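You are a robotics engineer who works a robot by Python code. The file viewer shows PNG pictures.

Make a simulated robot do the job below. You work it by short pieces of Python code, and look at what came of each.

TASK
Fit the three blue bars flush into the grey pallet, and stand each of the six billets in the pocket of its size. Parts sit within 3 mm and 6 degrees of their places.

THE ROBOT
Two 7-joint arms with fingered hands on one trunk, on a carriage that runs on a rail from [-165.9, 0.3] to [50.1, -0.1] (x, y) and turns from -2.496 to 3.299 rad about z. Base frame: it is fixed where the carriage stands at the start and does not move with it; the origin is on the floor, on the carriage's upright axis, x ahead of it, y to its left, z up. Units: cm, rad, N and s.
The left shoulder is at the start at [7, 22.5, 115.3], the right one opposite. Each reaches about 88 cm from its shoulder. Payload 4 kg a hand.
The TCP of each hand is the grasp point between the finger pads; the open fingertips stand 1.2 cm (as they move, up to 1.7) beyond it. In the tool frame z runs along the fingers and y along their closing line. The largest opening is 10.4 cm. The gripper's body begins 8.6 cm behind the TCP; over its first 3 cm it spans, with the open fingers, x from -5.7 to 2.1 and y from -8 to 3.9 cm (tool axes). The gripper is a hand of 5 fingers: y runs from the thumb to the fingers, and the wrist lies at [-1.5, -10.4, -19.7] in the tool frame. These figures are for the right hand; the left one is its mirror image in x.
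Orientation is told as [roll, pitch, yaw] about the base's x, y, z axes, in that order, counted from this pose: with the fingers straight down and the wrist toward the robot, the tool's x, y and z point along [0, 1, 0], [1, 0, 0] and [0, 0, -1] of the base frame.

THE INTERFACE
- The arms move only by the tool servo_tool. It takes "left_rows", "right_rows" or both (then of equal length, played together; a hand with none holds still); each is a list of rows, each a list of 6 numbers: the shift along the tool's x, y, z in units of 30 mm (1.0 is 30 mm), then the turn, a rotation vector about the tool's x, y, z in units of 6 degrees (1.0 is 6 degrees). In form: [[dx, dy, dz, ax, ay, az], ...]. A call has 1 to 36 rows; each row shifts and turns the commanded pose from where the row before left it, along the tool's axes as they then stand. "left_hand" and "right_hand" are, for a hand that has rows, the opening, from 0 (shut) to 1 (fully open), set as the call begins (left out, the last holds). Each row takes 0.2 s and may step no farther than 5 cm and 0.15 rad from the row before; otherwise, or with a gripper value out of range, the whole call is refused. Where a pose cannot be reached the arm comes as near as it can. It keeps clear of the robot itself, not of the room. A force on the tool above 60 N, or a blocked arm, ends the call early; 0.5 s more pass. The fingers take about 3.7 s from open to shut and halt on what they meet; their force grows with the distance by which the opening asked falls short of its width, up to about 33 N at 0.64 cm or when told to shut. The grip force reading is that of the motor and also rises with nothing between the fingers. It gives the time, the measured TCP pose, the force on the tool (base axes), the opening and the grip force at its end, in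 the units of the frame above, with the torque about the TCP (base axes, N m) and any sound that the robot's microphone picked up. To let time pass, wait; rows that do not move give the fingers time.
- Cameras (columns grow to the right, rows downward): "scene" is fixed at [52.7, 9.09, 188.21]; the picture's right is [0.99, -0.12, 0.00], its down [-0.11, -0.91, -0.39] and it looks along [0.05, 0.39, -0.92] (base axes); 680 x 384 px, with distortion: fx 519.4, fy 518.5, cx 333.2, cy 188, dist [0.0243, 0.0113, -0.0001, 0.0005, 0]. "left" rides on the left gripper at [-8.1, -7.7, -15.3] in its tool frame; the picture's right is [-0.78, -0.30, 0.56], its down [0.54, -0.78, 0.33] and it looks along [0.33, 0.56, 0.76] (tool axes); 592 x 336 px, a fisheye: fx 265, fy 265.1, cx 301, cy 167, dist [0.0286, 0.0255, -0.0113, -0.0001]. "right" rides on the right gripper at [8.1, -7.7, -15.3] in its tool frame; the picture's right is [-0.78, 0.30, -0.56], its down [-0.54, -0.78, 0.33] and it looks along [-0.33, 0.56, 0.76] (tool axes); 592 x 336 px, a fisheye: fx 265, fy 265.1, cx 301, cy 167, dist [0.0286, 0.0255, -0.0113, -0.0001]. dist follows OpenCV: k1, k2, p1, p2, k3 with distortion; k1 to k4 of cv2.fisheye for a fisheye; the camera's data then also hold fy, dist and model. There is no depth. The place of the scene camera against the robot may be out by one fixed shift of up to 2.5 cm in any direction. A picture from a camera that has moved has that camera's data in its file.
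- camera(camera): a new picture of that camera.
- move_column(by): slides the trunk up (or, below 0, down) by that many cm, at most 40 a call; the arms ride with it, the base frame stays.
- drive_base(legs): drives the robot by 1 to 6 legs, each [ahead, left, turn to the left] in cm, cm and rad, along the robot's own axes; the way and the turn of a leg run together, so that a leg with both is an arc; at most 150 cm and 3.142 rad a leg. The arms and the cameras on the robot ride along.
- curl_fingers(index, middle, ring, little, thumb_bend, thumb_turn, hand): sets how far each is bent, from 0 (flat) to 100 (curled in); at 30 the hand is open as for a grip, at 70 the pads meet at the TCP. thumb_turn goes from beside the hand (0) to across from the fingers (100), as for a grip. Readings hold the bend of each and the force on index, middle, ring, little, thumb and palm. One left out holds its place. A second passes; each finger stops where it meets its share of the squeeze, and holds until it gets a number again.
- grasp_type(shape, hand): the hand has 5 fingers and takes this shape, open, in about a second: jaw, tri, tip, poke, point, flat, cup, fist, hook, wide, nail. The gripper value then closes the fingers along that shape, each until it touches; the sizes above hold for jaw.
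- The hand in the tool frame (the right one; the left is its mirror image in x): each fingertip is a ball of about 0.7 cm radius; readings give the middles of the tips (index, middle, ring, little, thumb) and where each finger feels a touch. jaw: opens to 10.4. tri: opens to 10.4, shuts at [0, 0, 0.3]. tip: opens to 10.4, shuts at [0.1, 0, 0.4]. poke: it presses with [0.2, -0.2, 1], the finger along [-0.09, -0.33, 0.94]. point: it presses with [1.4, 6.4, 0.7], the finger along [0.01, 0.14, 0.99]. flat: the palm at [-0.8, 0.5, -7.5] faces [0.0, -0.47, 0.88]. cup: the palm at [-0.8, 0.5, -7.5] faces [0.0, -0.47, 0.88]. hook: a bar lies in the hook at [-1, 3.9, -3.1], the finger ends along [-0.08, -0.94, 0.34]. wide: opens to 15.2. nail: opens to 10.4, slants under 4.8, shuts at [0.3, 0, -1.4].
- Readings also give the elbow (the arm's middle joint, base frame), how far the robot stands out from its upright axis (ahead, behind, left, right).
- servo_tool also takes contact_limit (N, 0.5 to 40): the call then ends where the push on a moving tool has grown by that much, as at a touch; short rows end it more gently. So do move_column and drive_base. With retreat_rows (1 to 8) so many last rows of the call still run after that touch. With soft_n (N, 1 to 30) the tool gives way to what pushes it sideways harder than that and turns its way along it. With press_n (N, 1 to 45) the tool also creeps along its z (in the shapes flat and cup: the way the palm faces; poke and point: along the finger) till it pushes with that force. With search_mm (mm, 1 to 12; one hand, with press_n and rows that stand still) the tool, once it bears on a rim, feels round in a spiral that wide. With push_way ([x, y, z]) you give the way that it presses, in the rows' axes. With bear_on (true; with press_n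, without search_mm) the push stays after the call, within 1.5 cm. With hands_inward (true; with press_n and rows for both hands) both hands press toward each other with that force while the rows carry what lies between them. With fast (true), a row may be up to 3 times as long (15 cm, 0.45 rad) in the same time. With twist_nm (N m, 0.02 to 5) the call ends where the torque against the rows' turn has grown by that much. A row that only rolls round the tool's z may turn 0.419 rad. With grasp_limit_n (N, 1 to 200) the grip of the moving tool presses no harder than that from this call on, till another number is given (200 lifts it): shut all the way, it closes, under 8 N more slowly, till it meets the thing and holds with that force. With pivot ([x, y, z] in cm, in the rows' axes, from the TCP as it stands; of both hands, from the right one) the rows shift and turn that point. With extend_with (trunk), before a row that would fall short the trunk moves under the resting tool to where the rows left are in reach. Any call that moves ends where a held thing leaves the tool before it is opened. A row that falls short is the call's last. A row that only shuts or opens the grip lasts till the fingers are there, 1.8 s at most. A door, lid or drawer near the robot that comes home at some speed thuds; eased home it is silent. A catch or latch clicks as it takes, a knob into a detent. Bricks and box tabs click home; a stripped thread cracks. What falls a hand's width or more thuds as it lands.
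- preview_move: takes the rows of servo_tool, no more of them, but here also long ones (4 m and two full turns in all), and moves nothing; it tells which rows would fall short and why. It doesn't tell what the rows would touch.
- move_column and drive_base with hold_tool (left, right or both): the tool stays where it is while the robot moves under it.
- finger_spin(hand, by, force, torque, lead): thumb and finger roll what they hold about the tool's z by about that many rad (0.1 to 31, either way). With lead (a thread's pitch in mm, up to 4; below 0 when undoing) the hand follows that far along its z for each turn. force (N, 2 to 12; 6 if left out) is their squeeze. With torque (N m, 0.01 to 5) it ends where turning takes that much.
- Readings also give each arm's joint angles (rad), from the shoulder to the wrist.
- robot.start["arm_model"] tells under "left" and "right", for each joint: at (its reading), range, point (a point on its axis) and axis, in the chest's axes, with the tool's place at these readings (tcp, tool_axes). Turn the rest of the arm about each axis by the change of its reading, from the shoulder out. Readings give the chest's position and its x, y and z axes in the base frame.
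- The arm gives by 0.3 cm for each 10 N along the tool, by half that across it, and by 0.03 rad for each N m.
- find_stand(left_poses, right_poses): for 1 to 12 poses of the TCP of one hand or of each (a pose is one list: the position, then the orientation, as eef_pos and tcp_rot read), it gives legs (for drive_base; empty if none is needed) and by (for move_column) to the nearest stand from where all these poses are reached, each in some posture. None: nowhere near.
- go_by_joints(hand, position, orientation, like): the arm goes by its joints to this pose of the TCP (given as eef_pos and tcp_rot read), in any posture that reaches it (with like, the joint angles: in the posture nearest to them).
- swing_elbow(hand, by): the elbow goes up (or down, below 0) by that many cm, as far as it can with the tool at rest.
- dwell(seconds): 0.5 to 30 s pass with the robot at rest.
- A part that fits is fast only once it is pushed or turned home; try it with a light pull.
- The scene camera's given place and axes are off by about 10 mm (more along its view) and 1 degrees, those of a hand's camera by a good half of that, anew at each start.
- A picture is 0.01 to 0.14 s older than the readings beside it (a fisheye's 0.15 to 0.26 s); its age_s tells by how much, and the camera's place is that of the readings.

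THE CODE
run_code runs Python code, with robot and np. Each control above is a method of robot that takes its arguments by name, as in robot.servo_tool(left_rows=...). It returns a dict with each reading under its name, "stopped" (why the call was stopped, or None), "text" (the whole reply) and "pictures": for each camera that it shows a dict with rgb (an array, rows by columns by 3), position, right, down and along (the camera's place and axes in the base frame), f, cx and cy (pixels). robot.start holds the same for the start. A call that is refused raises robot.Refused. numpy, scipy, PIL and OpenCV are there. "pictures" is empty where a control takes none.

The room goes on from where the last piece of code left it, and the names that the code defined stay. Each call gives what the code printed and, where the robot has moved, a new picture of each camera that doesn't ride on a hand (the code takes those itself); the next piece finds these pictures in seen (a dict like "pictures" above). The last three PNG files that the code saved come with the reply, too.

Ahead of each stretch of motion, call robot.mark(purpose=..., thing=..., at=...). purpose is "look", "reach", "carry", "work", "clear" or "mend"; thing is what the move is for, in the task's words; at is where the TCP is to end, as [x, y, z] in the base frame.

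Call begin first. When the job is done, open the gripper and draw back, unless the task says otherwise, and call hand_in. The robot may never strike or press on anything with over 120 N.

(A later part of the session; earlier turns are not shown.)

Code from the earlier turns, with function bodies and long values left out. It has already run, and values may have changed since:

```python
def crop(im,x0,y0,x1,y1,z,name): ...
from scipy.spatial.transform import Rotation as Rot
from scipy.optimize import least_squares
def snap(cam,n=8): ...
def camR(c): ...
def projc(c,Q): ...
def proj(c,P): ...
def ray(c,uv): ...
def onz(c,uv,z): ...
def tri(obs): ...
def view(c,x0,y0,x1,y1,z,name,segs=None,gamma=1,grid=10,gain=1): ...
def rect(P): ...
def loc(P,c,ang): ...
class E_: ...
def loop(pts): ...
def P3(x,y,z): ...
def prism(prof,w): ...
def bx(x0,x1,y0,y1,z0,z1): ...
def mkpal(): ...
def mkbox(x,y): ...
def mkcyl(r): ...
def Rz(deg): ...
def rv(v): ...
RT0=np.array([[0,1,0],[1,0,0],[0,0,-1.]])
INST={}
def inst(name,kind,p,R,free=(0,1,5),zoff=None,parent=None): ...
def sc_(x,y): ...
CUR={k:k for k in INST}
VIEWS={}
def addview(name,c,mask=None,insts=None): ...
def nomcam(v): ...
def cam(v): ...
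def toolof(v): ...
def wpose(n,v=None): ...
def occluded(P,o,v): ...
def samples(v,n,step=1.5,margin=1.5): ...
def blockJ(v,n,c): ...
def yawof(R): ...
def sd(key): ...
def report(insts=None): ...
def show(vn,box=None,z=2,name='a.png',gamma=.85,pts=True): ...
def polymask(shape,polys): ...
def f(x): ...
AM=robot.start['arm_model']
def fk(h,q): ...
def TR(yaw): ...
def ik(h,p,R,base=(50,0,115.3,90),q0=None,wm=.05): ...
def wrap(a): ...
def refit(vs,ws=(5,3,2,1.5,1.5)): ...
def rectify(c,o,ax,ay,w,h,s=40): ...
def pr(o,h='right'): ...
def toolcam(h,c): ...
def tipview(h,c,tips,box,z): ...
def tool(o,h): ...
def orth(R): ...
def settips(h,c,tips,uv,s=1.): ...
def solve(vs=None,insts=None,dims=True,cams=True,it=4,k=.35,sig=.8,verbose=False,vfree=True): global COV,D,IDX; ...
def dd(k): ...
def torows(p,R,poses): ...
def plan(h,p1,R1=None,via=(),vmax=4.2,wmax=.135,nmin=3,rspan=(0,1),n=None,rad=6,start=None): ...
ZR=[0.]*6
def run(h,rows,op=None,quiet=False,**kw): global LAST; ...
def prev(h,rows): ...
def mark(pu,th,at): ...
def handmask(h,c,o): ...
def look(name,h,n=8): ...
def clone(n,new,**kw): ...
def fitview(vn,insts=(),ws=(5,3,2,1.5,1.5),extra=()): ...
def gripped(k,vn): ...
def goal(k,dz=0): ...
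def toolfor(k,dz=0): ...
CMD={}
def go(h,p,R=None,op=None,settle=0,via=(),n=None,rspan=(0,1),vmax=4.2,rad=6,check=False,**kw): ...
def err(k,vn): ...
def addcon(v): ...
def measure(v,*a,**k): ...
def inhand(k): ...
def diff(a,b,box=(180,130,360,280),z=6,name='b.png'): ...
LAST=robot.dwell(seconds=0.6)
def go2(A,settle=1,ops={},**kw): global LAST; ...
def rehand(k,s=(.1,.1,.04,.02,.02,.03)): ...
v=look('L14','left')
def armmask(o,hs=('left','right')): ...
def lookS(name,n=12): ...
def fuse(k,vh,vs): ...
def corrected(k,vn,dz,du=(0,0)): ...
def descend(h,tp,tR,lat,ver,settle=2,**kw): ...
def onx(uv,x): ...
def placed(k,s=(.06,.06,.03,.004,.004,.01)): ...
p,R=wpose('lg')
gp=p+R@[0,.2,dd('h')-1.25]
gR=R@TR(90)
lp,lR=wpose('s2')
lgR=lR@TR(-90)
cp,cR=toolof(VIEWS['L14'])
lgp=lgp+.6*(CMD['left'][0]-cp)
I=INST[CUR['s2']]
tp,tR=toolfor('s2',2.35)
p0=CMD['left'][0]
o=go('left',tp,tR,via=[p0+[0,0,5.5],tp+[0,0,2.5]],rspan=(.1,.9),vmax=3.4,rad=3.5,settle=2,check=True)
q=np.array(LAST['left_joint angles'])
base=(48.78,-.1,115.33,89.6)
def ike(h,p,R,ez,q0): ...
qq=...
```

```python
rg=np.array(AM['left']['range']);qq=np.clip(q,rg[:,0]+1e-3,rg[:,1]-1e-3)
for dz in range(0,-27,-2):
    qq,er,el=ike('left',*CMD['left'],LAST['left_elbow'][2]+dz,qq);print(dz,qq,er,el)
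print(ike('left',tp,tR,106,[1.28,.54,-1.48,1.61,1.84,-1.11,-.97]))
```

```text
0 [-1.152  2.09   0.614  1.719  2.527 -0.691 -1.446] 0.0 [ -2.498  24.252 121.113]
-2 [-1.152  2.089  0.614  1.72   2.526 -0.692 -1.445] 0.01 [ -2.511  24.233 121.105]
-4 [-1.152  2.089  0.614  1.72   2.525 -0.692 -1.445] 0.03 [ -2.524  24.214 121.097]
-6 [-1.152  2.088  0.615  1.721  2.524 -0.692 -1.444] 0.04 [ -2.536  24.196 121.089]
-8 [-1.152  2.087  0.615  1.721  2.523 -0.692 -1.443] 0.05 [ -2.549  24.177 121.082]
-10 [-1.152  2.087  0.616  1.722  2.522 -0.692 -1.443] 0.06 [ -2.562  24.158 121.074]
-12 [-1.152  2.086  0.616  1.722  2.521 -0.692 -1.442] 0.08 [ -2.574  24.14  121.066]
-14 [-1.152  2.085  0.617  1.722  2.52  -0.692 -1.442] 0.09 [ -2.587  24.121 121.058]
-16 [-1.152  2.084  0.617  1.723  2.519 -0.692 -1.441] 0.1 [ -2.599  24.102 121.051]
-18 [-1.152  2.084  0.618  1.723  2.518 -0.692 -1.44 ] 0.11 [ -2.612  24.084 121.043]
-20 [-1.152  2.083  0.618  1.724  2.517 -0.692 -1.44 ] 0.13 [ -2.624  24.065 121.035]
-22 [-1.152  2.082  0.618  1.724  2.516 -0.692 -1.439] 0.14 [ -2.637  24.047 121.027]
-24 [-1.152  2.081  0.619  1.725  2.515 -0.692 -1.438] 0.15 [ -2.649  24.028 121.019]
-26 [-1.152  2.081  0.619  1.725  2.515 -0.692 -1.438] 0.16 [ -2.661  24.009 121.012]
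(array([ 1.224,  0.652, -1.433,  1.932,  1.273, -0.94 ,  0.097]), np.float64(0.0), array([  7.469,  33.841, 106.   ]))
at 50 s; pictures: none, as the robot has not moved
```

```python
q0=np.clip(q,rg[:,0]+1e-3,rg[:,1]-1e-3)
for b in[(48.78,-.1,115.33+dz,89.6) for dz in(-5,-8,-11,-14)]+[(48.78,-.1,115.33,hd) for hd in(75,65)]:
    print(b)
    for P,RR in(CMD['left'],(tp+[0,0,2.5],tR),(tp-[0,0,2.4],tR)):
        x,er,mg,el=ik('left',P,RR,b,q0);print('  ',x,round(er,2),round(mg,2),el.round(0))
b=(48.78,-.1,104.33,89.6)
for P,y in[((96.5,52,86.5),109),((57.8,45,87.5),108.6),((69,44.8,86.5),100),((69,44.8,95),100),((56,50.3,87.5),198.6),((72.3,52,86.5),135.5),((50.2,48.4,87.5),108.6),((81,40.7,87),150),((52,43,88),160),((82,66.5,86.5),84),((46.6,41.2,87.5),108.6),((46.6,41.2,96),108.6),((44.8,46.6,87.5),153)]:
    x,er,mg,el=ik('right',P,TR(y),b);print(P,y,x,round(er,2),round(mg,2),el.round(0))
print(LAST['right_joint angles'],LAST['right_elbow'])
```

```text
(48.78, -0.1, 110.33, 89.6)
   [-0.98   2.079  0.554  1.763  2.525 -0.765 -1.373] 0.0 0.17 [ -3.  23. 119.]
   [-1.152  2.566  1.018  1.982  1.755 -0.494  0.121] 0.43 0.0 [  9.  34. 121.]
   [-1.152  2.566  0.878  2.015  1.643 -0.342  0.177] 2.48 0.0 [  9.  35. 121.]
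(48.78, -0.1, 107.33, 89.6)
   [-0.913  2.056  0.573  1.779  2.491 -0.831 -1.306] 0.0 0.24 [ -3.  22. 116.]
   [-1.108  2.566  1.057  1.97   1.844 -0.551  0.08 ] 0.0 0.0 [  9.  34. 120.]
   [-1.152  2.566  0.962  1.996  1.716 -0.432  0.138] 1.15 0.0 [  9.  35. 118.]
(48.78, -0.1, 104.33, 89.6)
   [-0.854  2.037  0.602  1.786  2.468 -0.899 -1.244] 0.0 0.3 [ -3.  21. 114.]
   [-1.042  2.563  1.07   1.962  1.948 -0.589  0.031] 0.0 0.0 [  9.  33. 118.]
   [-1.152  2.566  1.051  1.973  1.775 -0.53   0.113] 0.06 0.0 [  9.  34. 115.]
(48.78, -0.1, 101.33, 89.6)
   [-0.805  2.024  0.639  1.785  2.454 -0.97  -1.189] 0.0 0.35 [ -4.  20. 111.]
   [-1.005  2.551  1.116  1.945  2.016 -0.654  0.002] 0.0 0.01 [  9.  32. 116.]
   [-1.081  2.566  1.058  1.968  1.886 -0.562  0.06 ] 0.0 0.0 [  9.  34. 114.]
(48.78, -0.1, 115.33, 75)
   [-0.465  1.296  0.303  1.868  1.85  -1.127 -1.094] 0.0 0.65 [ -3.  19. 107.]
   [-0.979  2.373  0.605  2.164  1.283 -0.289  0.579] 0.0 0.17 [ 12.  40. 128.]
   [-0.996  2.566  0.372  2.117  2.862  0.133 -0.974] 0.84 0.0 [ 18.  42. 129.]
(48.78, -0.1, 115.33, 65)
   [-0.608  0.868  0.777  1.923  1.628 -1.493 -1.095] 0.0 0.51 [ 2. 17. 97.]
   [-0.76   2.156  0.336  2.292  1.104 -0.312  0.708] 0.0 0.22 [ 12.  41. 128.]
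   [-0.842  2.504  0.101  2.244  2.57   0.259 -0.654] 0.0 0.06 [ 22.  44. 132.]
(96.5, 52, 86.5) 109 [ 1.016  1.486 -0.919  1.691  1.643 -1.036 -0.173] 0.0 0.82 [105.  11. 103.]
(57.8, 45, 87.5) 108.6 [ 1.711  0.794 -1.614  2.313  1.069 -1.322  1.271] 0.0 0.2 [ 94.  32. 108.]
(69, 44.8, 86.5) 100 [ 1.561  1.153 -1.485  2.386  1.053 -1.315  1.113] 0.0 0.13 [102.  22. 104.]
(69, 44.8, 95) 100 [ 1.903  1.127 -1.545  2.326  1.342 -1.378  1.059] 0.0 0.19 [101.  22. 110.]
(56, 50.3, 87.5) 198.6 [ 1.487  0.633 -1.366  1.605  2.031 -1.344 -0.961] 0.0 0.66 [ 90.  35. 102.]
(72.3, 52, 86.5) 135.5 [ 1.303  1.143 -1.186  1.958  1.529 -1.096 -0.013] 0.0 0.56 [102.  22. 101.]
(50.2, 48.4, 87.5) 108.6 [ 1.739  0.525 -1.654  2.103  1.069 -1.313  1.342] 0.0 0.41 [ 87.  37. 109.]
(81, 40.7, 87) 150 [ 0.896  1.579 -0.82   2.117  1.956 -1.077 -0.589] 0.0 0.4 [105.   8. 105.]
(52, 43, 88) 160 [ 1.472  0.737 -1.346  2.133  1.485 -1.107  0.178] 0.0 0.38 [ 93.  33. 102.]
(82, 66.5, 86.5) 84 [ 1.469  0.941 -1.366  1.526  1.089 -1.189  0.73 ] 0.0 0.82 [ 98.  28. 103.]
(46.6, 41.2, 87.5) 108.6 [ 1.875  0.376 -1.738  2.248  1.1   -1.354  1.644] 0.0 0.26 [ 82.  38. 114.]
(46.6, 41.2, 96) 108.6 [ 2.084  0.402 -1.649  2.184  1.378 -1.337  1.527] 0.0 0.33 [ 83.  35. 120.]
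(44.8, 46.6, 87.5) 153 [ 1.505  0.496 -1.407  1.96   1.333 -1.111  0.391] 0.0 0.55 [ 86.  37. 103.]
[1.229, 1.48, -1.361, 1.663, 1.656, -0.81, -0.215] [105.25, 11.34, 114.12]
at 50 s; pictures: none, as the robot has not moved
```

```python
for b in[(48.78,-.1,115.33+dz,89.6) for dz in(-17,-20,-23)]:
    print(b)
    for P,RR in((np.array([36,47.7,89]),tR),(tp+[0,0,2.5],tR),(tp-[0,0,2.4],tR),(tp-[0,0,2.4],Rz(3)@tR)):
        x,er,mg,el=ik('left',P,RR,b,q0);print('  ',x,round(er,2),round(mg,2),el.round(0))
    print('  R',ik('right',*CMD['right'],b,np.array(LAST['right_joint angles'])))
qa=ik('left',p0+[0,0,8],CMD['left'][1],base,q0)[0];qb=ik('left',tp+[0,0,6],tR,base,[1.22,.65,-1.43,1.93,1.27,-.94,.1])[0]
for t in np.linspace(0,1,7):
    a,B,J,_=fk('left',qa+(qb-qa)*t);print(Rz(89.6)@a+base[:3],Rz(89.6)@B[:,2])
```

```text
(48.78, -0.1, 98.33, 89.6)
   [-0.82   2.27   0.943  1.957  2.284 -0.791 -0.407] 0.0 0.3 [  1.  25. 113.]
   [-0.973  2.544  1.163  1.92   2.077 -0.722 -0.02 ] 0.0 0.02 [  9.  32. 114.]
   [-1.028  2.558  1.087  1.957  1.974 -0.612  0.019] 0.0 0.01 [  9.  33. 113.]
   [-1.021  2.557  1.084  1.976  1.903 -0.607  0.132] 0.0 0.01 [  9.  33. 113.]
  R (array([ 1.528,  1.441, -1.179,  1.63 ,  1.679, -1.28 , -0.144]), np.float64(1.1284474335454477e-05), np.float64(0.7266626143955244), array([104.845,  12.779,  98.823]))
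(48.78, -0.1, 95.33, 89.6)
   [-0.8    2.267  1.003  1.924  2.308 -0.87  -0.39 ] 0.0 0.3 [  1.  25. 111.]
   [-0.944  2.54   1.212  1.886  2.129 -0.791 -0.037] 0.0 0.03 [  9.  31. 112.]
   [-0.993  2.548  1.133  1.937  2.039 -0.678 -0.007] 0.0 0.02 [  9.  32. 111.]
   [-0.984  2.547  1.13   1.956  1.978 -0.671  0.096] 0.0 0.02 [  9.  32. 111.]
  R (array([ 1.69 ,  1.414, -1.27 ,  1.595,  1.693, -1.349, -0.139]), np.float64(1.516537000823209e-05), np.float64(0.6585055978761207), array([104.661,  13.593,  96.769]))
(48.78, -0.1, 92.33, 89.6)
   [-0.786  2.27   1.066  1.882  2.33  -0.948 -0.373] 0.0 0.3 [  2.  24. 108.]
   [-0.92   2.542  1.261  1.845  2.175 -0.863 -0.049] 0.0 0.02 [  9.  31. 110.]
   [-0.962  2.542  1.181  1.909  2.097 -0.747 -0.026] 0.0 0.02 [  9.  31. 108.]
   [-0.952  2.541  1.178  1.927  2.043 -0.738  0.068] 0.0 0.03 [  9.  31. 109.]
  R (array([ 1.819,  1.38 , -1.332,  1.55 ,  1.705, -1.415, -0.136]), np.float64(0.0002316070218818594), np.float64(0.5922177933642685), array([104.396,  14.505,  94.842]))
[19.733 48.373 91.464] [-0.  0. -1.]
[10.969 45.521 91.561] [-0.012 -0.041 -0.999]
[10.184 43.279 88.696] [ 0.1   -0.094 -0.991]
[16.6   43.939 85.921] [ 0.231 -0.142 -0.963]
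[27.412 46.201 86.099] [ 0.282 -0.184 -0.942]
[38.991 47.471 89.13 ] [ 0.207 -0.173 -0.963]
[48.149 47.082 92.702] [ 0.025 -0.038 -0.999]
at 50 s; pictures: none, as the robot has not moved
```

```python
def ori(R): return [float(x) for x in Rot.from_matrix(R@RT0.T).as_euler('xyz')]
pe=tp+[-1.5,0,8.5]
qa=ik('left',p0+[0,0,9],CMD['left'][1],base,q0)[0];qb=ike('left',pe,tR,110,[1.22,.65,-1.43,1.93,1.27,-.94,.1])[0]
print(qb,[round(fk('left',qa+(qb-qa)*t)[0][2]+base[2],1) for t in np.linspace(0,1,9)])
mark('carry','second short blue bar',toolfor('s2')[0])
o=go('left',p0+[-1,0,9],settle=0,vmax=3.2,check=True);print(o.get('left_touch'),o['left_joint angles'])
v=look('L20','left');v['skip']=('lg','cube','m','c','f','C');fitview('L20',[CUR['s2']],ws=(7,5,3,2,1.5,1.5));inhand('s2');del VIEWS['L20']
if not o['stopped']:
    LAST=o=robot.go_by_joints(hand='left',position=[float(x) for x in pe],orientation=ori(tR),like=[float(x) for x in qb]);pr(o,'left');CMD['left']=None;print(o['left_joint angles'],o['right_eef_pos'],o['chest position'])
    v=look('L20','left');v['skip']=('lg',);v['loose']=10;fitview('L20',[CUR['s2']],ws=(7,5,3,2,1.5,1.5));inhand('s2');err('s2','L20')
    show('L20',(170,20,510,336),3.6,'a.png',gamma=.8)
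```

```text
[ 1.358  0.694 -1.334  1.986  1.442 -1.071  0.102] [np.float64(92.5), np.float64(93.1), np.float64(91.9), np.float64(89.8), np.float64(88.3), np.float64(88.4), np.float64(90.2), np.float64(92.8), np.float64(95.2)]
t 51.2 stop None | pos [18.66, 48.31, 92.33] rot [-0.17  0.    9.57] F [-0.5, 0.4, -1.2] T [0.06, 0.01, 0.02] open 1.5 gf 12.2 ff [6.0, 4.7, 0.0, 0.0, 10.6, 0.0]
    {'left_touch': [[-0.84, 0.97, 0.36], [0.88, 1.13, 0.28], None, None, [0.01, -0.98, 0.29]], "left joints allow a turn about the tool's z of": [2.269, -0.873]}
   off [-0.073 -0.063 -0.134] [-0.17  -0.028  0.114] 6
[[-0.84, 0.97, 0.36], [0.88, 1.13, 0.28], None, None, [0.01, -0.98, 0.29]] [-0.892, 2.025, 0.586, 1.766, 2.473, -0.883, -1.297]
L20 {'pal': (348, 0.11), 'L_p3': (39, 0.22), 's1_placed': (89, 0.17), 's2_h32': (218, 0.14)} d [ 0.064  0.013 -0.008] [-0.022  0.045  0.023]
inhand [-1.594 -0.113  1.471] d [ 0.076 -0.005  0.002] drot [-1.024  0.494 -0.964] [0.021 0.021 0.038 0.007 0.012 0.006]
Traceback (most recent call last):
  File "code40", line 10, in <module>
    LAST=o=robot.go_by_joints(hand='left',position=[float(x) for x in pe],orientation=ori(tR),like=[float(x) for x in qb]);pr(o,'left');CMD['left']=None;print(o['left_joint angles'],o['right_eef_pos'],o['chest position'])
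           ~~~~~~~~~~~~~~~~~~^^^^^^^^^^^^^^^^^^^^^^^^^^^^^^^^^^^^^^^^^^^^^^^^^^^^^^^^^^^^^^^^^^^^^^^^^^^^^^^^^^^^^^^^^^^^^
Refused: it found no way there; nothing moved
at 51 s; pictures: scene
```

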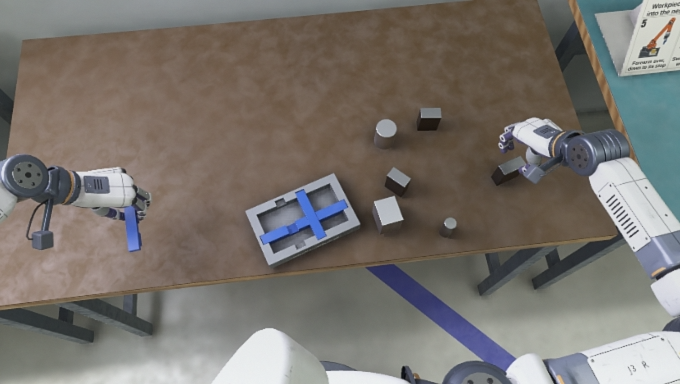

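```python
qa=np.array(LAST['left_joint angles']);pa=CMD['left'][0]
res=[]
for x in(22,30,38,46):
  for z in(94,98):
    for ez in(98,104,110,116):
        pe=np.array([x,46.5,z]);qb,er,el=ike('left',pe,tR,ez,[1.,.8,-1.1,1.9,1.5,-1.1,-.3])
        F=[fk('left',qa+(qb-qa)*t) for t in np.linspace(0,1,15)];P=np.array([Rz(89.6)@f[0]+base[:3] for f in F])
        tilt=max(np.degrees(np.arccos(-f[1][2,2])) for f in F)
        print(x,z,ez,qb.round(2),er,'minz',P[:,2].min().round(1),'minx',P[:,0].min().round(1),'miny',P[:,1].min().round(1),'tilt',round(tilt))
```

```text
22 94 98 [ 0.51  0.92 -0.2   1.94  1.56 -1.59 -0.56] 0.0 minz 91.9 minx 9.2 miny 41.9 tilt 5
22 94 104 [ 0.65  1.12 -0.48  1.94  1.7  -1.36 -0.57] 0.0 minz 92.4 minx 9.5 miny 42.8 tilt 5
22 94 110 [ 1.    1.27 -0.95  1.94  1.84 -1.16 -0.61] 0.0 minz 92.4 minx 9.0 miny 43.3 tilt 6
22 94 116 [ 1.67  1.31 -1.74  1.94  2.   -0.98 -0.69] 0.0 minz 91.9 minx 7.6 miny 43.3 tilt 9
22 98 98 [ 0.6   0.86 -0.15  1.94  1.56 -1.73 -0.49] 0.0 minz 92.4 minx 9.4 miny 41.8 tilt 6
22 98 104 [ 0.72  1.08 -0.42  1.94  1.72 -1.48 -0.51] 0.0 minz 92.4 minx 9.8 miny 42.8 tilt 6
22 98 110 [ 1.01  1.25 -0.84  1.94  1.86 -1.28 -0.56] 0.0 minz 92.4 minx 9.5 miny 43.4 tilt 6
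22 98 116 [ 1.64  1.32 -1.58  1.94  2.01 -1.09 -0.63] 0.0 minz 92.4 minx 8.2 miny 43.5 tilt 9
30 94 98 [ 0.66  0.84 -0.43  2.03  1.46 -1.51 -0.35] 0.0 minz 90.0 minx 10.2 miny 41.3 tilt 9
30 94 104 [ 0.86  1.02 -0.74  2.03  1.59 -1.29 -0.34] 0.0 minz 90.7 minx 10.3 miny 42.3 tilt 8
30 94 110 [ 1.19  1.13 -1.16  2.03  1.71 -1.08 -0.36] 0.0 minz 91.1 minx 9.9 miny 43.1 tilt 9
30 94 116 [ 1.63  1.16 -1.7   2.03  1.85 -0.89 -0.41] 0.0 minz 91.0 minx 9.2 miny 43.7 tilt 13
30 98 98 [ 0.72  0.77 -0.36  2.03  1.48 -1.65 -0.3 ] 0.0 minz 92.3 minx 10.4 miny 41.2 tilt 10
30 98 104 [ 0.89  0.97 -0.64  2.03  1.62 -1.41 -0.3 ] 0.0 minz 92.4 minx 10.7 miny 42.4 tilt 9
30 98 110 [ 1.19  1.11 -1.03  2.03  1.74 -1.2  -0.32] 0.0 minz 92.4 minx 10.4 miny 43.2 tilt 10
30 98 116 [ 1.61  1.16 -1.55  2.03  1.88 -1.01 -0.37] 0.0 minz 92.4 minx 9.8 miny 43.8 tilt 13
38 94 98 [ 0.8   0.71 -0.65  2.05  1.34 -1.47 -0.16] 0.0 minz 87.7 minx 10.2 miny 41.0 tilt 12
38 94 104 [ 1.02  0.86 -0.95  2.05  1.46 -1.24 -0.13] 0.0 minz 88.7 minx 10.2 miny 42.2 tilt 13
38 94 110 [ 1.3   0.94 -1.29  2.05  1.56 -1.04 -0.11] 0.0 minz 89.4 minx 10.0 miny 43.2 tilt 14
38 94 116 [ 1.61  0.96 -1.68  2.05  1.68 -0.85 -0.12] 0.0 minz 89.7 minx 9.8 miny 44.0 tilt 17
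38 98 98 [ 0.84  0.64 -0.55  2.05  1.36 -1.61 -0.13] 0.0 minz 89.9 minx 10.5 miny 41.0 tilt 13
38 98 104 [ 1.04  0.81 -0.83  2.05  1.49 -1.37 -0.09] 0.0 minz 91.0 minx 10.6 miny 42.3 tilt 13
38 98 110 [ 1.29  0.92 -1.16  2.05  1.61 -1.16 -0.09] 0.0 minz 91.8 minx 10.5 miny 43.3 tilt 15
38 98 116 [ 1.6   0.96 -1.53  2.05  1.72 -0.97 -0.11] 0.0 minz 92.1 minx 10.3 miny 44.2 tilt 17
46 94 98 [ 0.91  0.53 -0.82  2.01  1.22 -1.45 -0.01] 0.0 minz 85.2 minx 9.6 miny 40.9 tilt 16
46 94 104 [ 1.12  0.66 -1.09  2.01  1.33 -1.23  0.06] 0.0 minz 86.5 minx 9.8 miny 42.3 tilt 17
46 94 110 [ 1.36  0.72 -1.37  2.01  1.43 -1.03  0.1 ] 0.0 minz 87.5 minx 9.9 miny 43.4 tilt 19
46 94 116 [ 1.6   0.73 -1.67  2.01  1.53 -0.84  0.12] 0.0 minz 88.2 minx 9.8 miny 44.3 tilt 22
46 98 98 [ 0.93  0.46 -0.7   2.01  1.23 -1.6   0.01] 0.0 minz 87.0 minx 9.9 miny 40.9 tilt 17
46 98 104 [ 1.13  0.61 -0.96  2.01  1.36 -1.36  0.08] 0.0 minz 88.6 minx 10.2 miny 42.4 tilt 18
46 98 110 [ 1.35  0.7  -1.24  2.01  1.47 -1.16  0.11] 0.0 minz 89.7 minx 10.3 miny 43.5 tilt 20
46 98 116 [ 1.59  0.74 -1.53  2.01  1.58 -0.96  0.12] 0.0 minz 90.4 minx 10.3 miny 44.5 tilt 22
at 51 s; pictures: none, as the robot has not moved
```

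```python
done=False
for pe,ez in(([31,46.5,96],106),([24,46.5,95],104),([22,44,95],101)):
    qb,er,el=ike('left',np.array(pe,float),tR,ez,[1.,.8,-1.1,1.9,1.5,-1.1,-.3])
    try:
        LAST=o=robot.go_by_joints(hand='left',position=[float(x) for x in pe],orientation=ori(tR),like=[float(x) for x in qb]);done=True;break
    except robot.Refused as ex: print(pe,ex)
if done:
    pr(o,'left');CMD['left']=None;print(pe,o['left_joint angles'],o['right_eef_pos'],o['chest position'])
    v=look('L20','left');v['skip']=('lg','cube','m','c','f','C');v['loose']=10;fitview('L20',[CUR['s2']],ws=(7,5,3,2,1.5,1.5));inhand('s2')
    show('L20',(170,20,510,336),3,'a.png',gamma=.8);del VIEWS['L20']
```

```text
[31, 46.5, 96] it found no way there; nothing moved
[24, 46.5, 95] it found no way there; nothing moved
t 54.5 stop None | pos [21.93, 44.0, 95.05] rot [-2.41 -0.4  22.  ] F [0.4, -0.6, -1.0] T [0.0, 0.02, -0.01] open 1.5 gf 10.8 ff [5.9, 4.7, 0.1, 0.1, 10.6, 0.0]
    {'left_touch': [[-0.85, 0.94, 0.45], [0.97, 1.15, 0.28], None, None, [0.02, -1.02, 0.29]]}
[22, 44, 95] [0.48, 1.061, -0.229, 2.033, 1.655, -1.485, -0.515] [96.68, 52.34, 89.97] [48.8, -0.09, 115.23]
L20 {'pal': (371, 0.11), 'L_p3': (81, 0.12), 's1_placed': (95, 0.18), 's2_h32': (217, 0.09)} d [ 0.256  0.532 -0.213] [-0.16  -0.142 -0.107]
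inhand [-1.592 -0.115  1.48 ] d [ 0.079 -0.006  0.012] drot [-0.992  0.761 -1.207] [0.021 0.021 0.039 0.007 0.012 0.006]
at 55 s; pictures: scene, a.png
```

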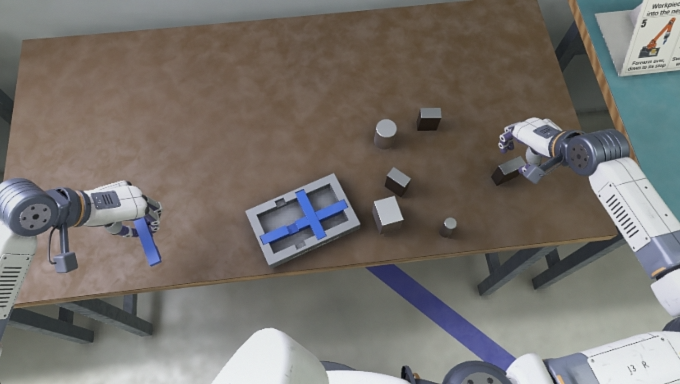

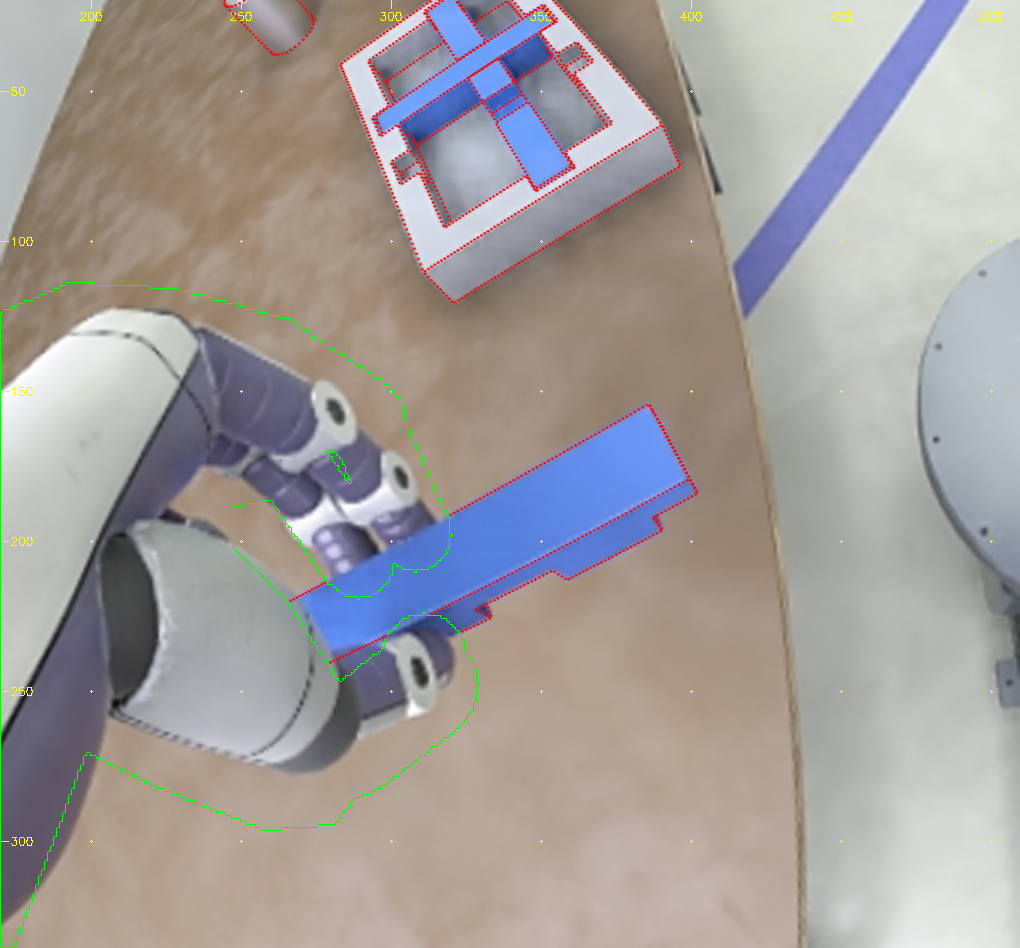

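```python
CMD['left']=(np.array(pe,float),tR)
rehand('s2')
tp,tR=toolfor('s2',2.25)
o=go('left',tp,tR,via=[tp+[-1,0,3]],vmax=3.6,rad=4,settle=2,check=True)
print(o.get('left_touch'),o['left_joint angles'])
v=look('L20','left');v['skip']=('lg',);fitview('L20',[CUR['s2'],CUR['L'],CUR['s1']],ws=(5,3,2,1.5,1.5));inhand('s2');err('s2','L20')
VIEWS['L18']['skip']+=('C',);VIEWS['L19']['skip']+=('C',)
refit(['L18','L19','L20','R18','S18'],(1.5,));report(['pal','lg','cube','m','f','c','C']);err('s2','L20')
fuse('s2','L20','S20');err('L','L20')
show('L20',(170,20,510,336),3.6,'a.png',gamma=.8);show('S20',(235,165,375,275),8,'b.png')
```

```text
t 57.2 stop None | pos [48.12, 47.02, 86.59] rot [-3.21  0.46 20.57] F [0.2, 0.2, -0.6] T [0.03, 0.0, 0.01] open 1.51 gf 11.1 ff [6.2, 4.4, 0.0, 0.0, 10.5, 0.0]
    {'left_mean force': [-0.26, 0.22, -0.87], 'left_touch': [[-0.98, 0.95, 0.38], [0.82, 0.96, 0.34], None, None, [-0.07, -0.95, 0.25]], 'right_mean force': [-0.14, -0.08, 0.02], "left joints allow a turn about the tool's z of": [2.967, -1.396]}
   off [-0.113 -0.029 -0.024] [ 0.085  0.092 -0.174] 11
[[-0.98, 0.95, 0.38], [0.82, 0.96, 0.34], None, None, [-0.07, -0.95, 0.25]] [0.74, 0.431, -0.806, 1.911, 1.059, -1.417, -0.143]
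L20 {'pal': (621, 0.08), 'L_p3': (216, 0.1), 's1_placed': (74, 0.17), 's2_h33': (182, 0.12), 'cube': (172, 0.28), 'm': (99, 0.18), 'f': (82, 0.15), 'C': (75, 0.29)} d [-0.168  0.077 -0.027] [-0.06  -0.062 -0.024]
inhand [-1.63  -0.078  1.49 ] d [-0.037  0.036  0.01 ] drot [-0.647  0.072 -0.999] [0.025 0.02  0.035 0.007 0.013 0.006]
err uvz [ 0.034 -0.003  2.341] rot [ 0.331 -0.568  0.885] sd [0.025 0.02  0.035 0.007 0.013 0.006] inhand [-1.63  -0.078  1.49 ]
L18 {'pal': (202, 0.1), 'L_p3': (12, 0.2), 's1_placed': (46, 0.13), 's2': (245, 0.14)}
L19 {'pal': (201, 0.1), 'L_p3': (12, 0.28), 's1_placed': (46, 0.1), 's2_gL19': (185, 0.09)}
L20 {'pal': (618, 0.08), 'L_p3': (227, 0.15), 's1_placed': (90, 0.19), 's2_h33': (178, 0.12), 'cube': (173, 0.27), 'm': (99, 0.14), 'f': (82, 0.17), 'C': (75, 0.25)}
R18 {'cube': (68, 0.07), 'm': (126, 0.16), 'f': (126, 0.12), 'lg': (177, 0.2), 'C': (26, 0.08), 'c': (90, 0.56)}
S18 {'pal': (375, 0.05), 'L_p3': (135, 0.07), 's1_placed': (39, 0.12), 's2': (20, 0.08), 'cube': (69, 0.06), 'm': (45, 0.05), 'f': (49, 0.13), 'lg': (54, 0.1), 'C': (41, 0.11), 'c': (44, 0.11)}
zt=81.964(0.046) Hp=2.941(0.009) Hi=2.029(0.011) Lo=10.267(0.010) Wo=6.438(0.007) Li=8.493(0.009) Wi=4.667(0.005) nd=1.198(0.003) nw=1.059(0.003) u1=-2.837(0.005) u2=1.821(0.006) v1=-1.005(0.006) hn=1.013(0.011) bw=0.990(0.002) bh=1.955(0.008) th=0.949(0.013) Ll=9.510(0.014) Ls=5.687(0.011) Bl=8.384(0.032) Bs=4.571(0.020) lw=1.041(0.005) lh=0.981(0.011) a=2.215(0.007) b=1.221(0.006) c=2.714(0.007) h=5.846(0.014) ra=2.245(0.014) rb=1.180(0.008)
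scene [0.616 0.286 1.146] [-0.11  -0.043 -0.411] [0.154 0.138 0.107 0.001 0.001 0.001]
left [ 0.047 -0.147 -0.276] [ 0.311 -0.303  0.048] [0.036 0.037 0.052 0.001 0.001 0.001]
right [-0.201 -0.166  0.376] [-0.39   0.174 -0.099] [0.029 0.028 0.041 0.001 0.001 0.001]
pal [51.39  46.323  0.   ] 18.51 [0.022 0.019 0.001]
lg [96.565 51.775  0.   ] 18.65 [0.058 0.053 0.005]
cube [68.994 44.724  0.   ] 99.79 [0.031 0.028 0.004]
m [72.341 51.888  0.   ] -44.59 [0.035 0.033 0.006]
f [81.918 66.414  0.   ] -6.03 [0.048 0.047 0.008]
c [80.978 40.595  0.   ] 0.0 [0.041 0.04 ]
C [71.546 63.751  0.   ] 0.0 [0.042 0.041]
err uvz [ 0.041 -0.002  2.32 ] rot [ 0.087 -0.496  0.764] sd [0.039 0.036 0.036 0.007 0.014 0.007] inhand [-1.619 -0.084  1.486]
{'pal': (255, 0.05), 'L_p3': (93, 0.08), 's1_placed': (33, 0.16), 's2_wL20': (31, 0.2), 'cube': (67, 0.07), 'm': (45, 0.04), 'f': (49, 0.13), 'lg': (51, 0.09), 'C': (42, 0.11), 'c': (45, 0.09)}
err uvz [ 0.05  -0.004  2.308] rot [ 0.25  -0.555  0.833] sd [0.023 0.024 0.043 0.012 0.008 0.006] inhand [48.749 45.435  3.293]
err uvz [ 0.009  0.009 -0.049] rot [-0.649  0.118  0.001] sd None inhand [51.715 45.381  0.937]
at 57 s; pictures: scene, a.png, b.png
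```

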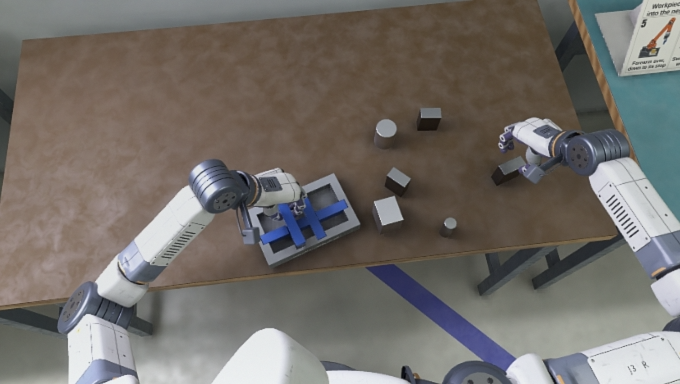

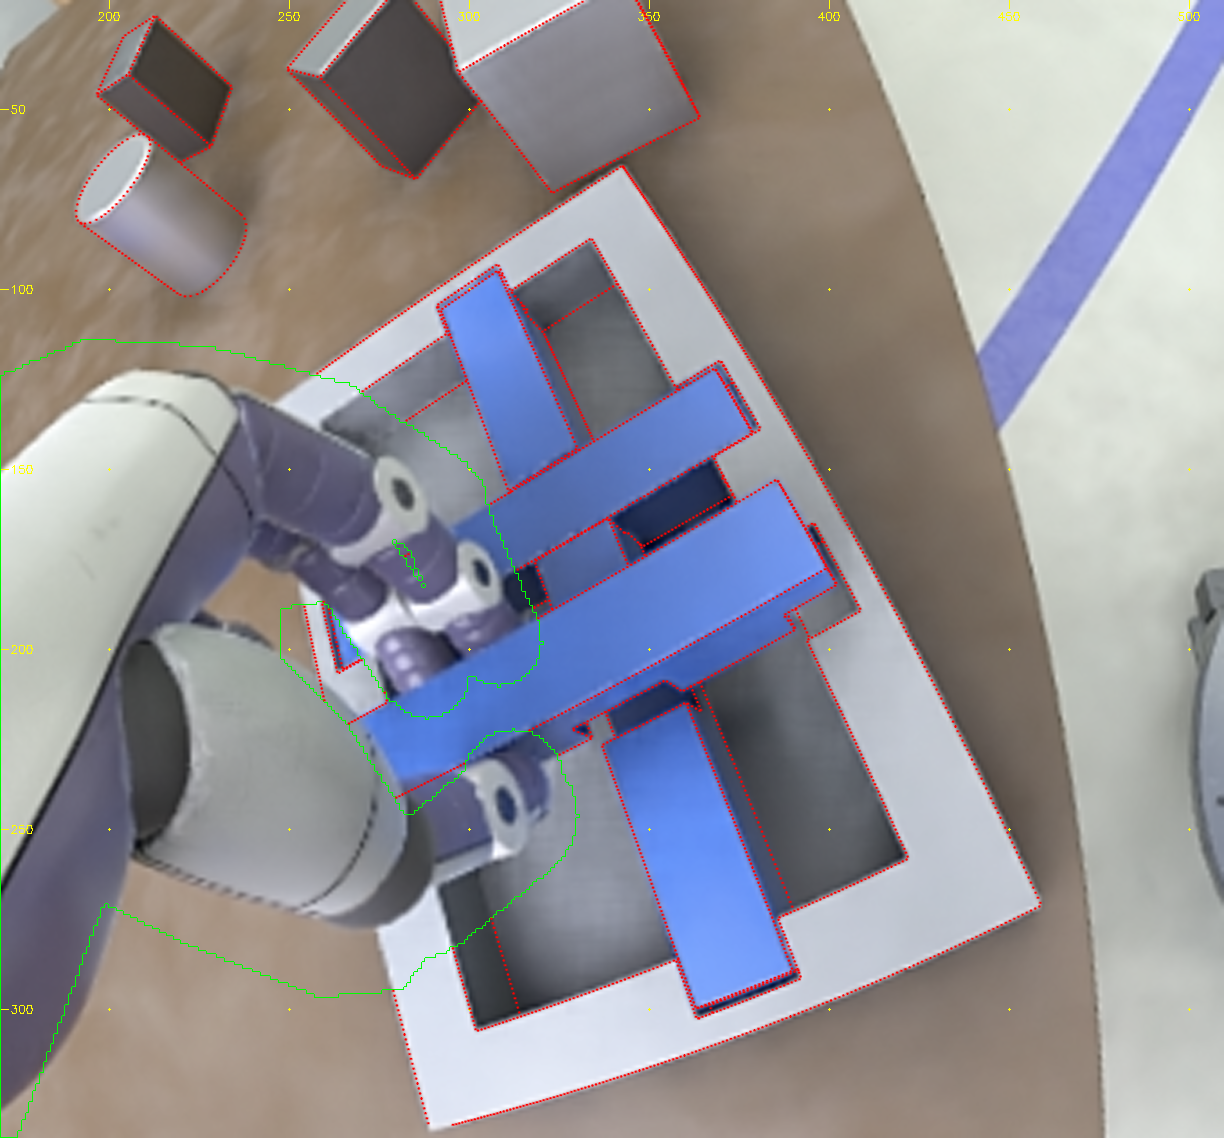

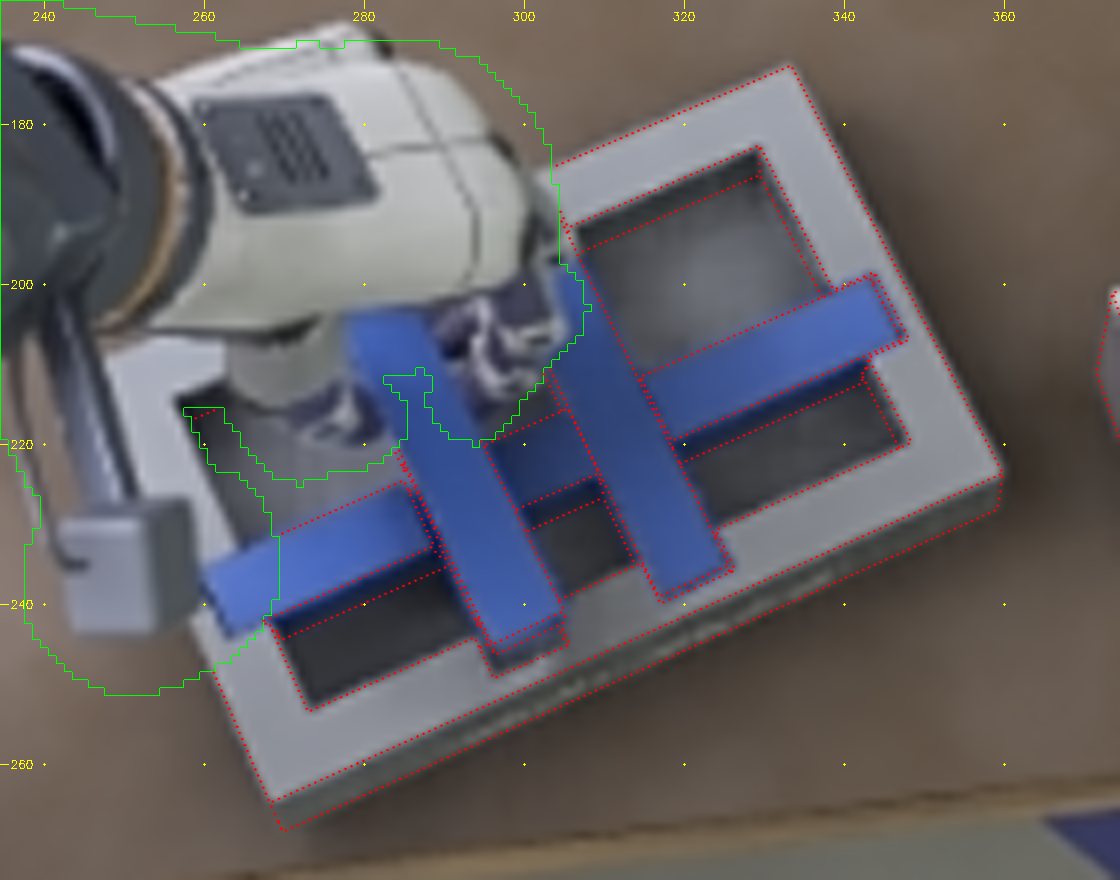

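```python
mark('work','second short blue bar',toolfor('s2')[0])
tp,tR=corrected('s2','L20',1.15)
o=descend('left',tp,tR,[.6,1,1,1],[.15,.45,.8,1],contact_limit=4)
rehand('s2');look('L21','left')['skip']=('lg',);fitview('L21',[CUR['s2']]);inhand('s2');err('s2','L21');a,b=fuse('s2','L21','S21')
show('L21',(240,130,420,280),7,'a.png',gamma=.7)
```

```text
t 58.7 stop None | pos [48.34, 47.15, 85.45] rot [-3.27  0.97 19.88] F [0.6, 0.4, -0.4] T [-0.02, -0.02, 0.01] open 1.5 gf 11.2 ff [6.0, 4.4, 0.1, 0.0, 10.6, 0.0]
    {'left_mean force': [-0.53, -0.02, -0.9], 'left_touch': [[-0.92, 1.0, 0.4], [0.86, 0.97, 0.3], None, None, [-0.05, -1.03, 0.33]], 'right_mean force': [0.21, -0.03, 0.18], "left joints allow a turn about the tool's z of": [2.967, -1.396]}
L21 {'pal': (638, 0.09), 'L_p3': (222, 0.18), 's1_placed': (96, 0.23), 's2_h35': (163, 0.08), 'cube': (151, 0.23), 'm': (96, 0.13), 'f': (76, 0.18), 'C': (71, 0.31)} d [-0.106  0.145  0.01 ] [ 0.012 -0.103 -0.045]
inhand [-1.607 -0.082  1.495] d [ 0.013 -0.006 -0.003] drot [-0.054  0.082 -0.168] [0.03  0.022 0.036 0.007 0.014 0.007]
err uvz [0.064 0.009 1.166] rot [0.126 0.03  0.281] sd [0.03  0.022 0.036 0.007 0.014 0.007] inhand [-1.607 -0.082  1.495]
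{'pal': (253, 0.05), 'L_p3': (89, 0.09), 's1_placed': (29, 0.16), 's2_wL21': (33, 0.15), 'cube': (68, 0.06), 'm': (45, 0.04), 'f': (49, 0.12), 'lg': (52, 0.1), 'C': (42, 0.11), 'c': (45, 0.1)}
err uvz [0.063 0.013 1.17 ] rot [0.245 0.004 0.334] sd [0.028 0.03  0.047 0.015 0.009 0.007] inhand [48.756 45.455  2.156]
at 59 s; pictures: scene, a.png
```

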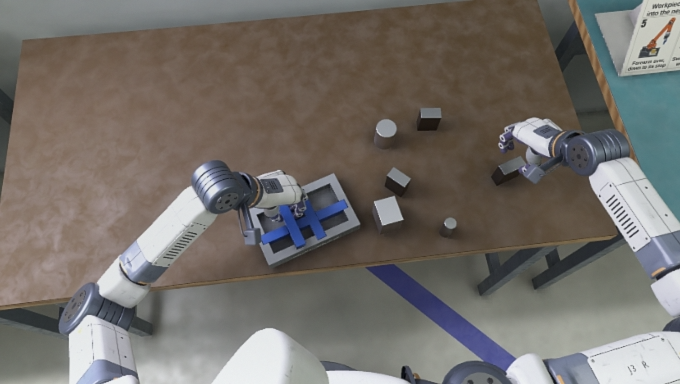

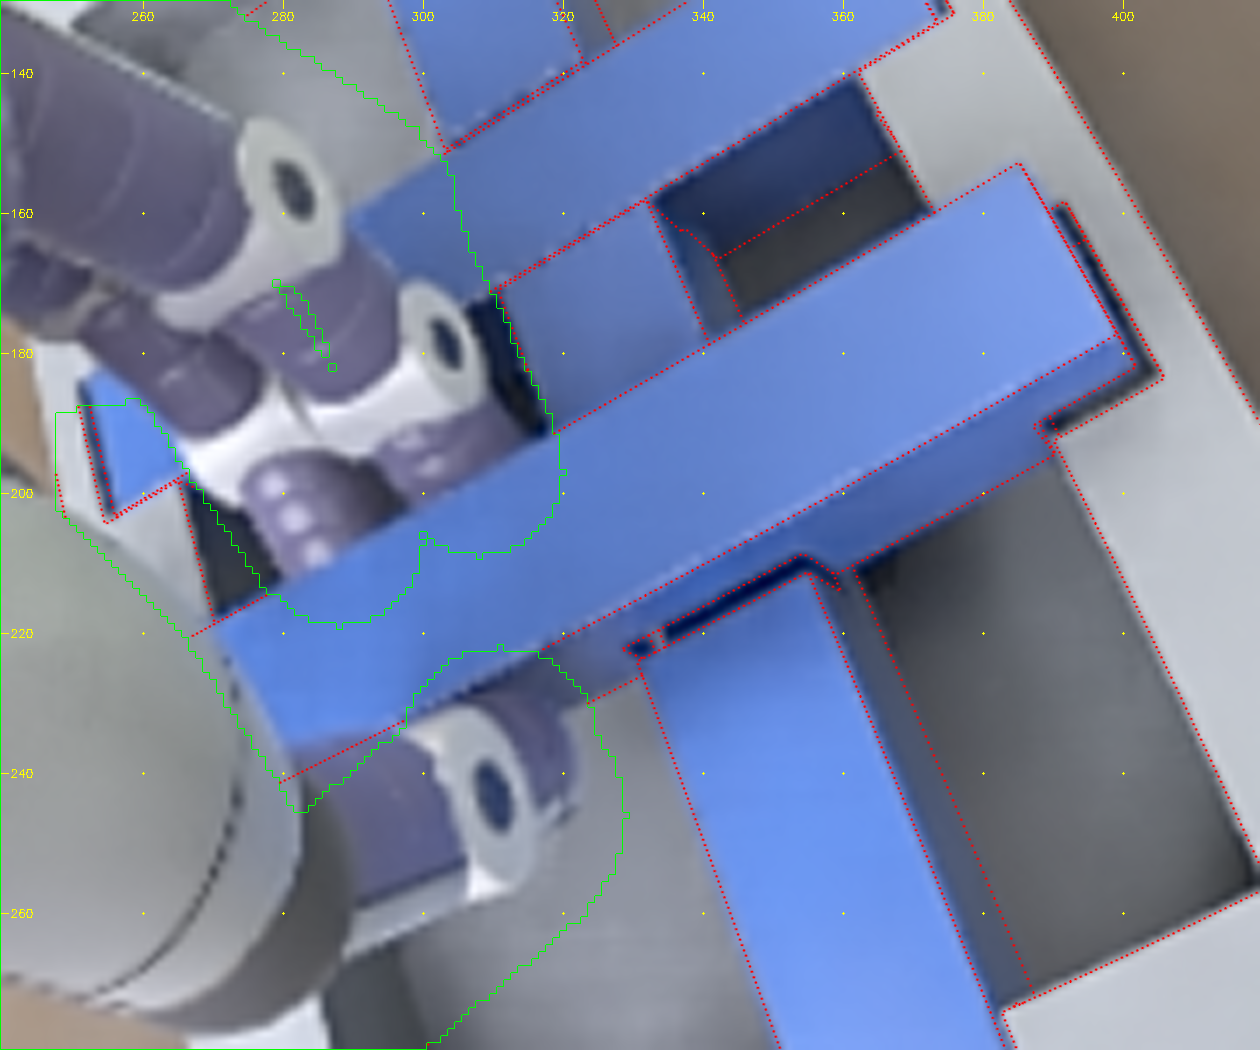

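```python
tp,tR=corrected('s2','L21',-.06,(-.01,0))
o=descend('left',tp,tR,[1,1,1,1,1,1,1],[.03,.12,.25,.42,.65,.87,1],contact_limit=3.5)
print(o.get('left_touch'))
rehand('s2',(.1,.1,.1,.02,.04,.03));look('L22','left')['skip']=('lg',);fitview('L22',[CUR['s2']]);inhand('s2');err('s2','L22');a,b=fuse('s2','L22','S22')
show('L22',(240,130,420,280),7,'a.png',gamma=.7)
```

```text
t 60.6 stop stopped in row 7 (left hand): the force on the tool changed by as much as was asked; the commanded pose now lies on the row's line, as far along as the tool got | pos [48.14, 47.04, 84.71] rot [-3.95  0.92 19.6 ] F [0.6, 0.9, 0.3] T [-0.02, 0.01, 0.06] open 1.5 gf 11.0 ff [6.9, 4.5, 0.1, 0.1, 10.3, 0.0]
    {'left_touch': [[-0.86, 1.04, 0.41], [0.92, 1.05, 0.31], None, None, [0.03, -0.95, 0.35]], "left joints allow a turn about the tool's z of": [2.967, -1.396], 'stopped in row 7 (left hand)': "the force on the tool changed by as much as was asked; the commanded pose now lies on the row's line, as far along as the tool got"}
[[-0.86, 1.04, 0.41], [0.92, 1.05, 0.31], None, None, [0.03, -0.95, 0.35]]
L22 {'pal': (668, 0.1), 'L_p3': (251, 0.62), 's1_placed': (110, 0.37), 's2_h37': (155, 0.1), 'cube': (119, 0.29), 'm': (99, 0.14), 'f': (77, 0.17), 'C': (69, 0.35)} d [-0.008  0.081 -0.053] [-0.014  0.049 -0.035]
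inhand [-1.638 -0.069  1.395] d [-0.035  0.015 -0.095] drot [ 0.002 -3.336 -0.146] [0.044 0.037 0.069 0.007 0.02  0.01 ]
err uvz [-0.027 -0.036  0.522] rot [-3.65  -0.268  0.115] sd [0.044 0.037 0.069 0.007 0.02  0.01 ] inhand [-1.638 -0.069  1.395]
{'pal': (256, 0.05), 'L_p3': (90, 0.22), 's1_placed': (29, 0.26), 's2_wL22': (31, 0.14), 'cube': (68, 0.07), 'm': (45, 0.04), 'f': (49, 0.13), 'lg': (51, 0.09), 'C': (42, 0.11), 'c': (46, 0.1)}
err uvz [-0.031 -0.068  0.538] rot [-4.396 -0.306 -0.239] sd [0.035 0.042 0.049 0.015 0.009 0.008] inhand [48.693 45.348  1.523]
at 61 s; pictures: scene, a.png
```

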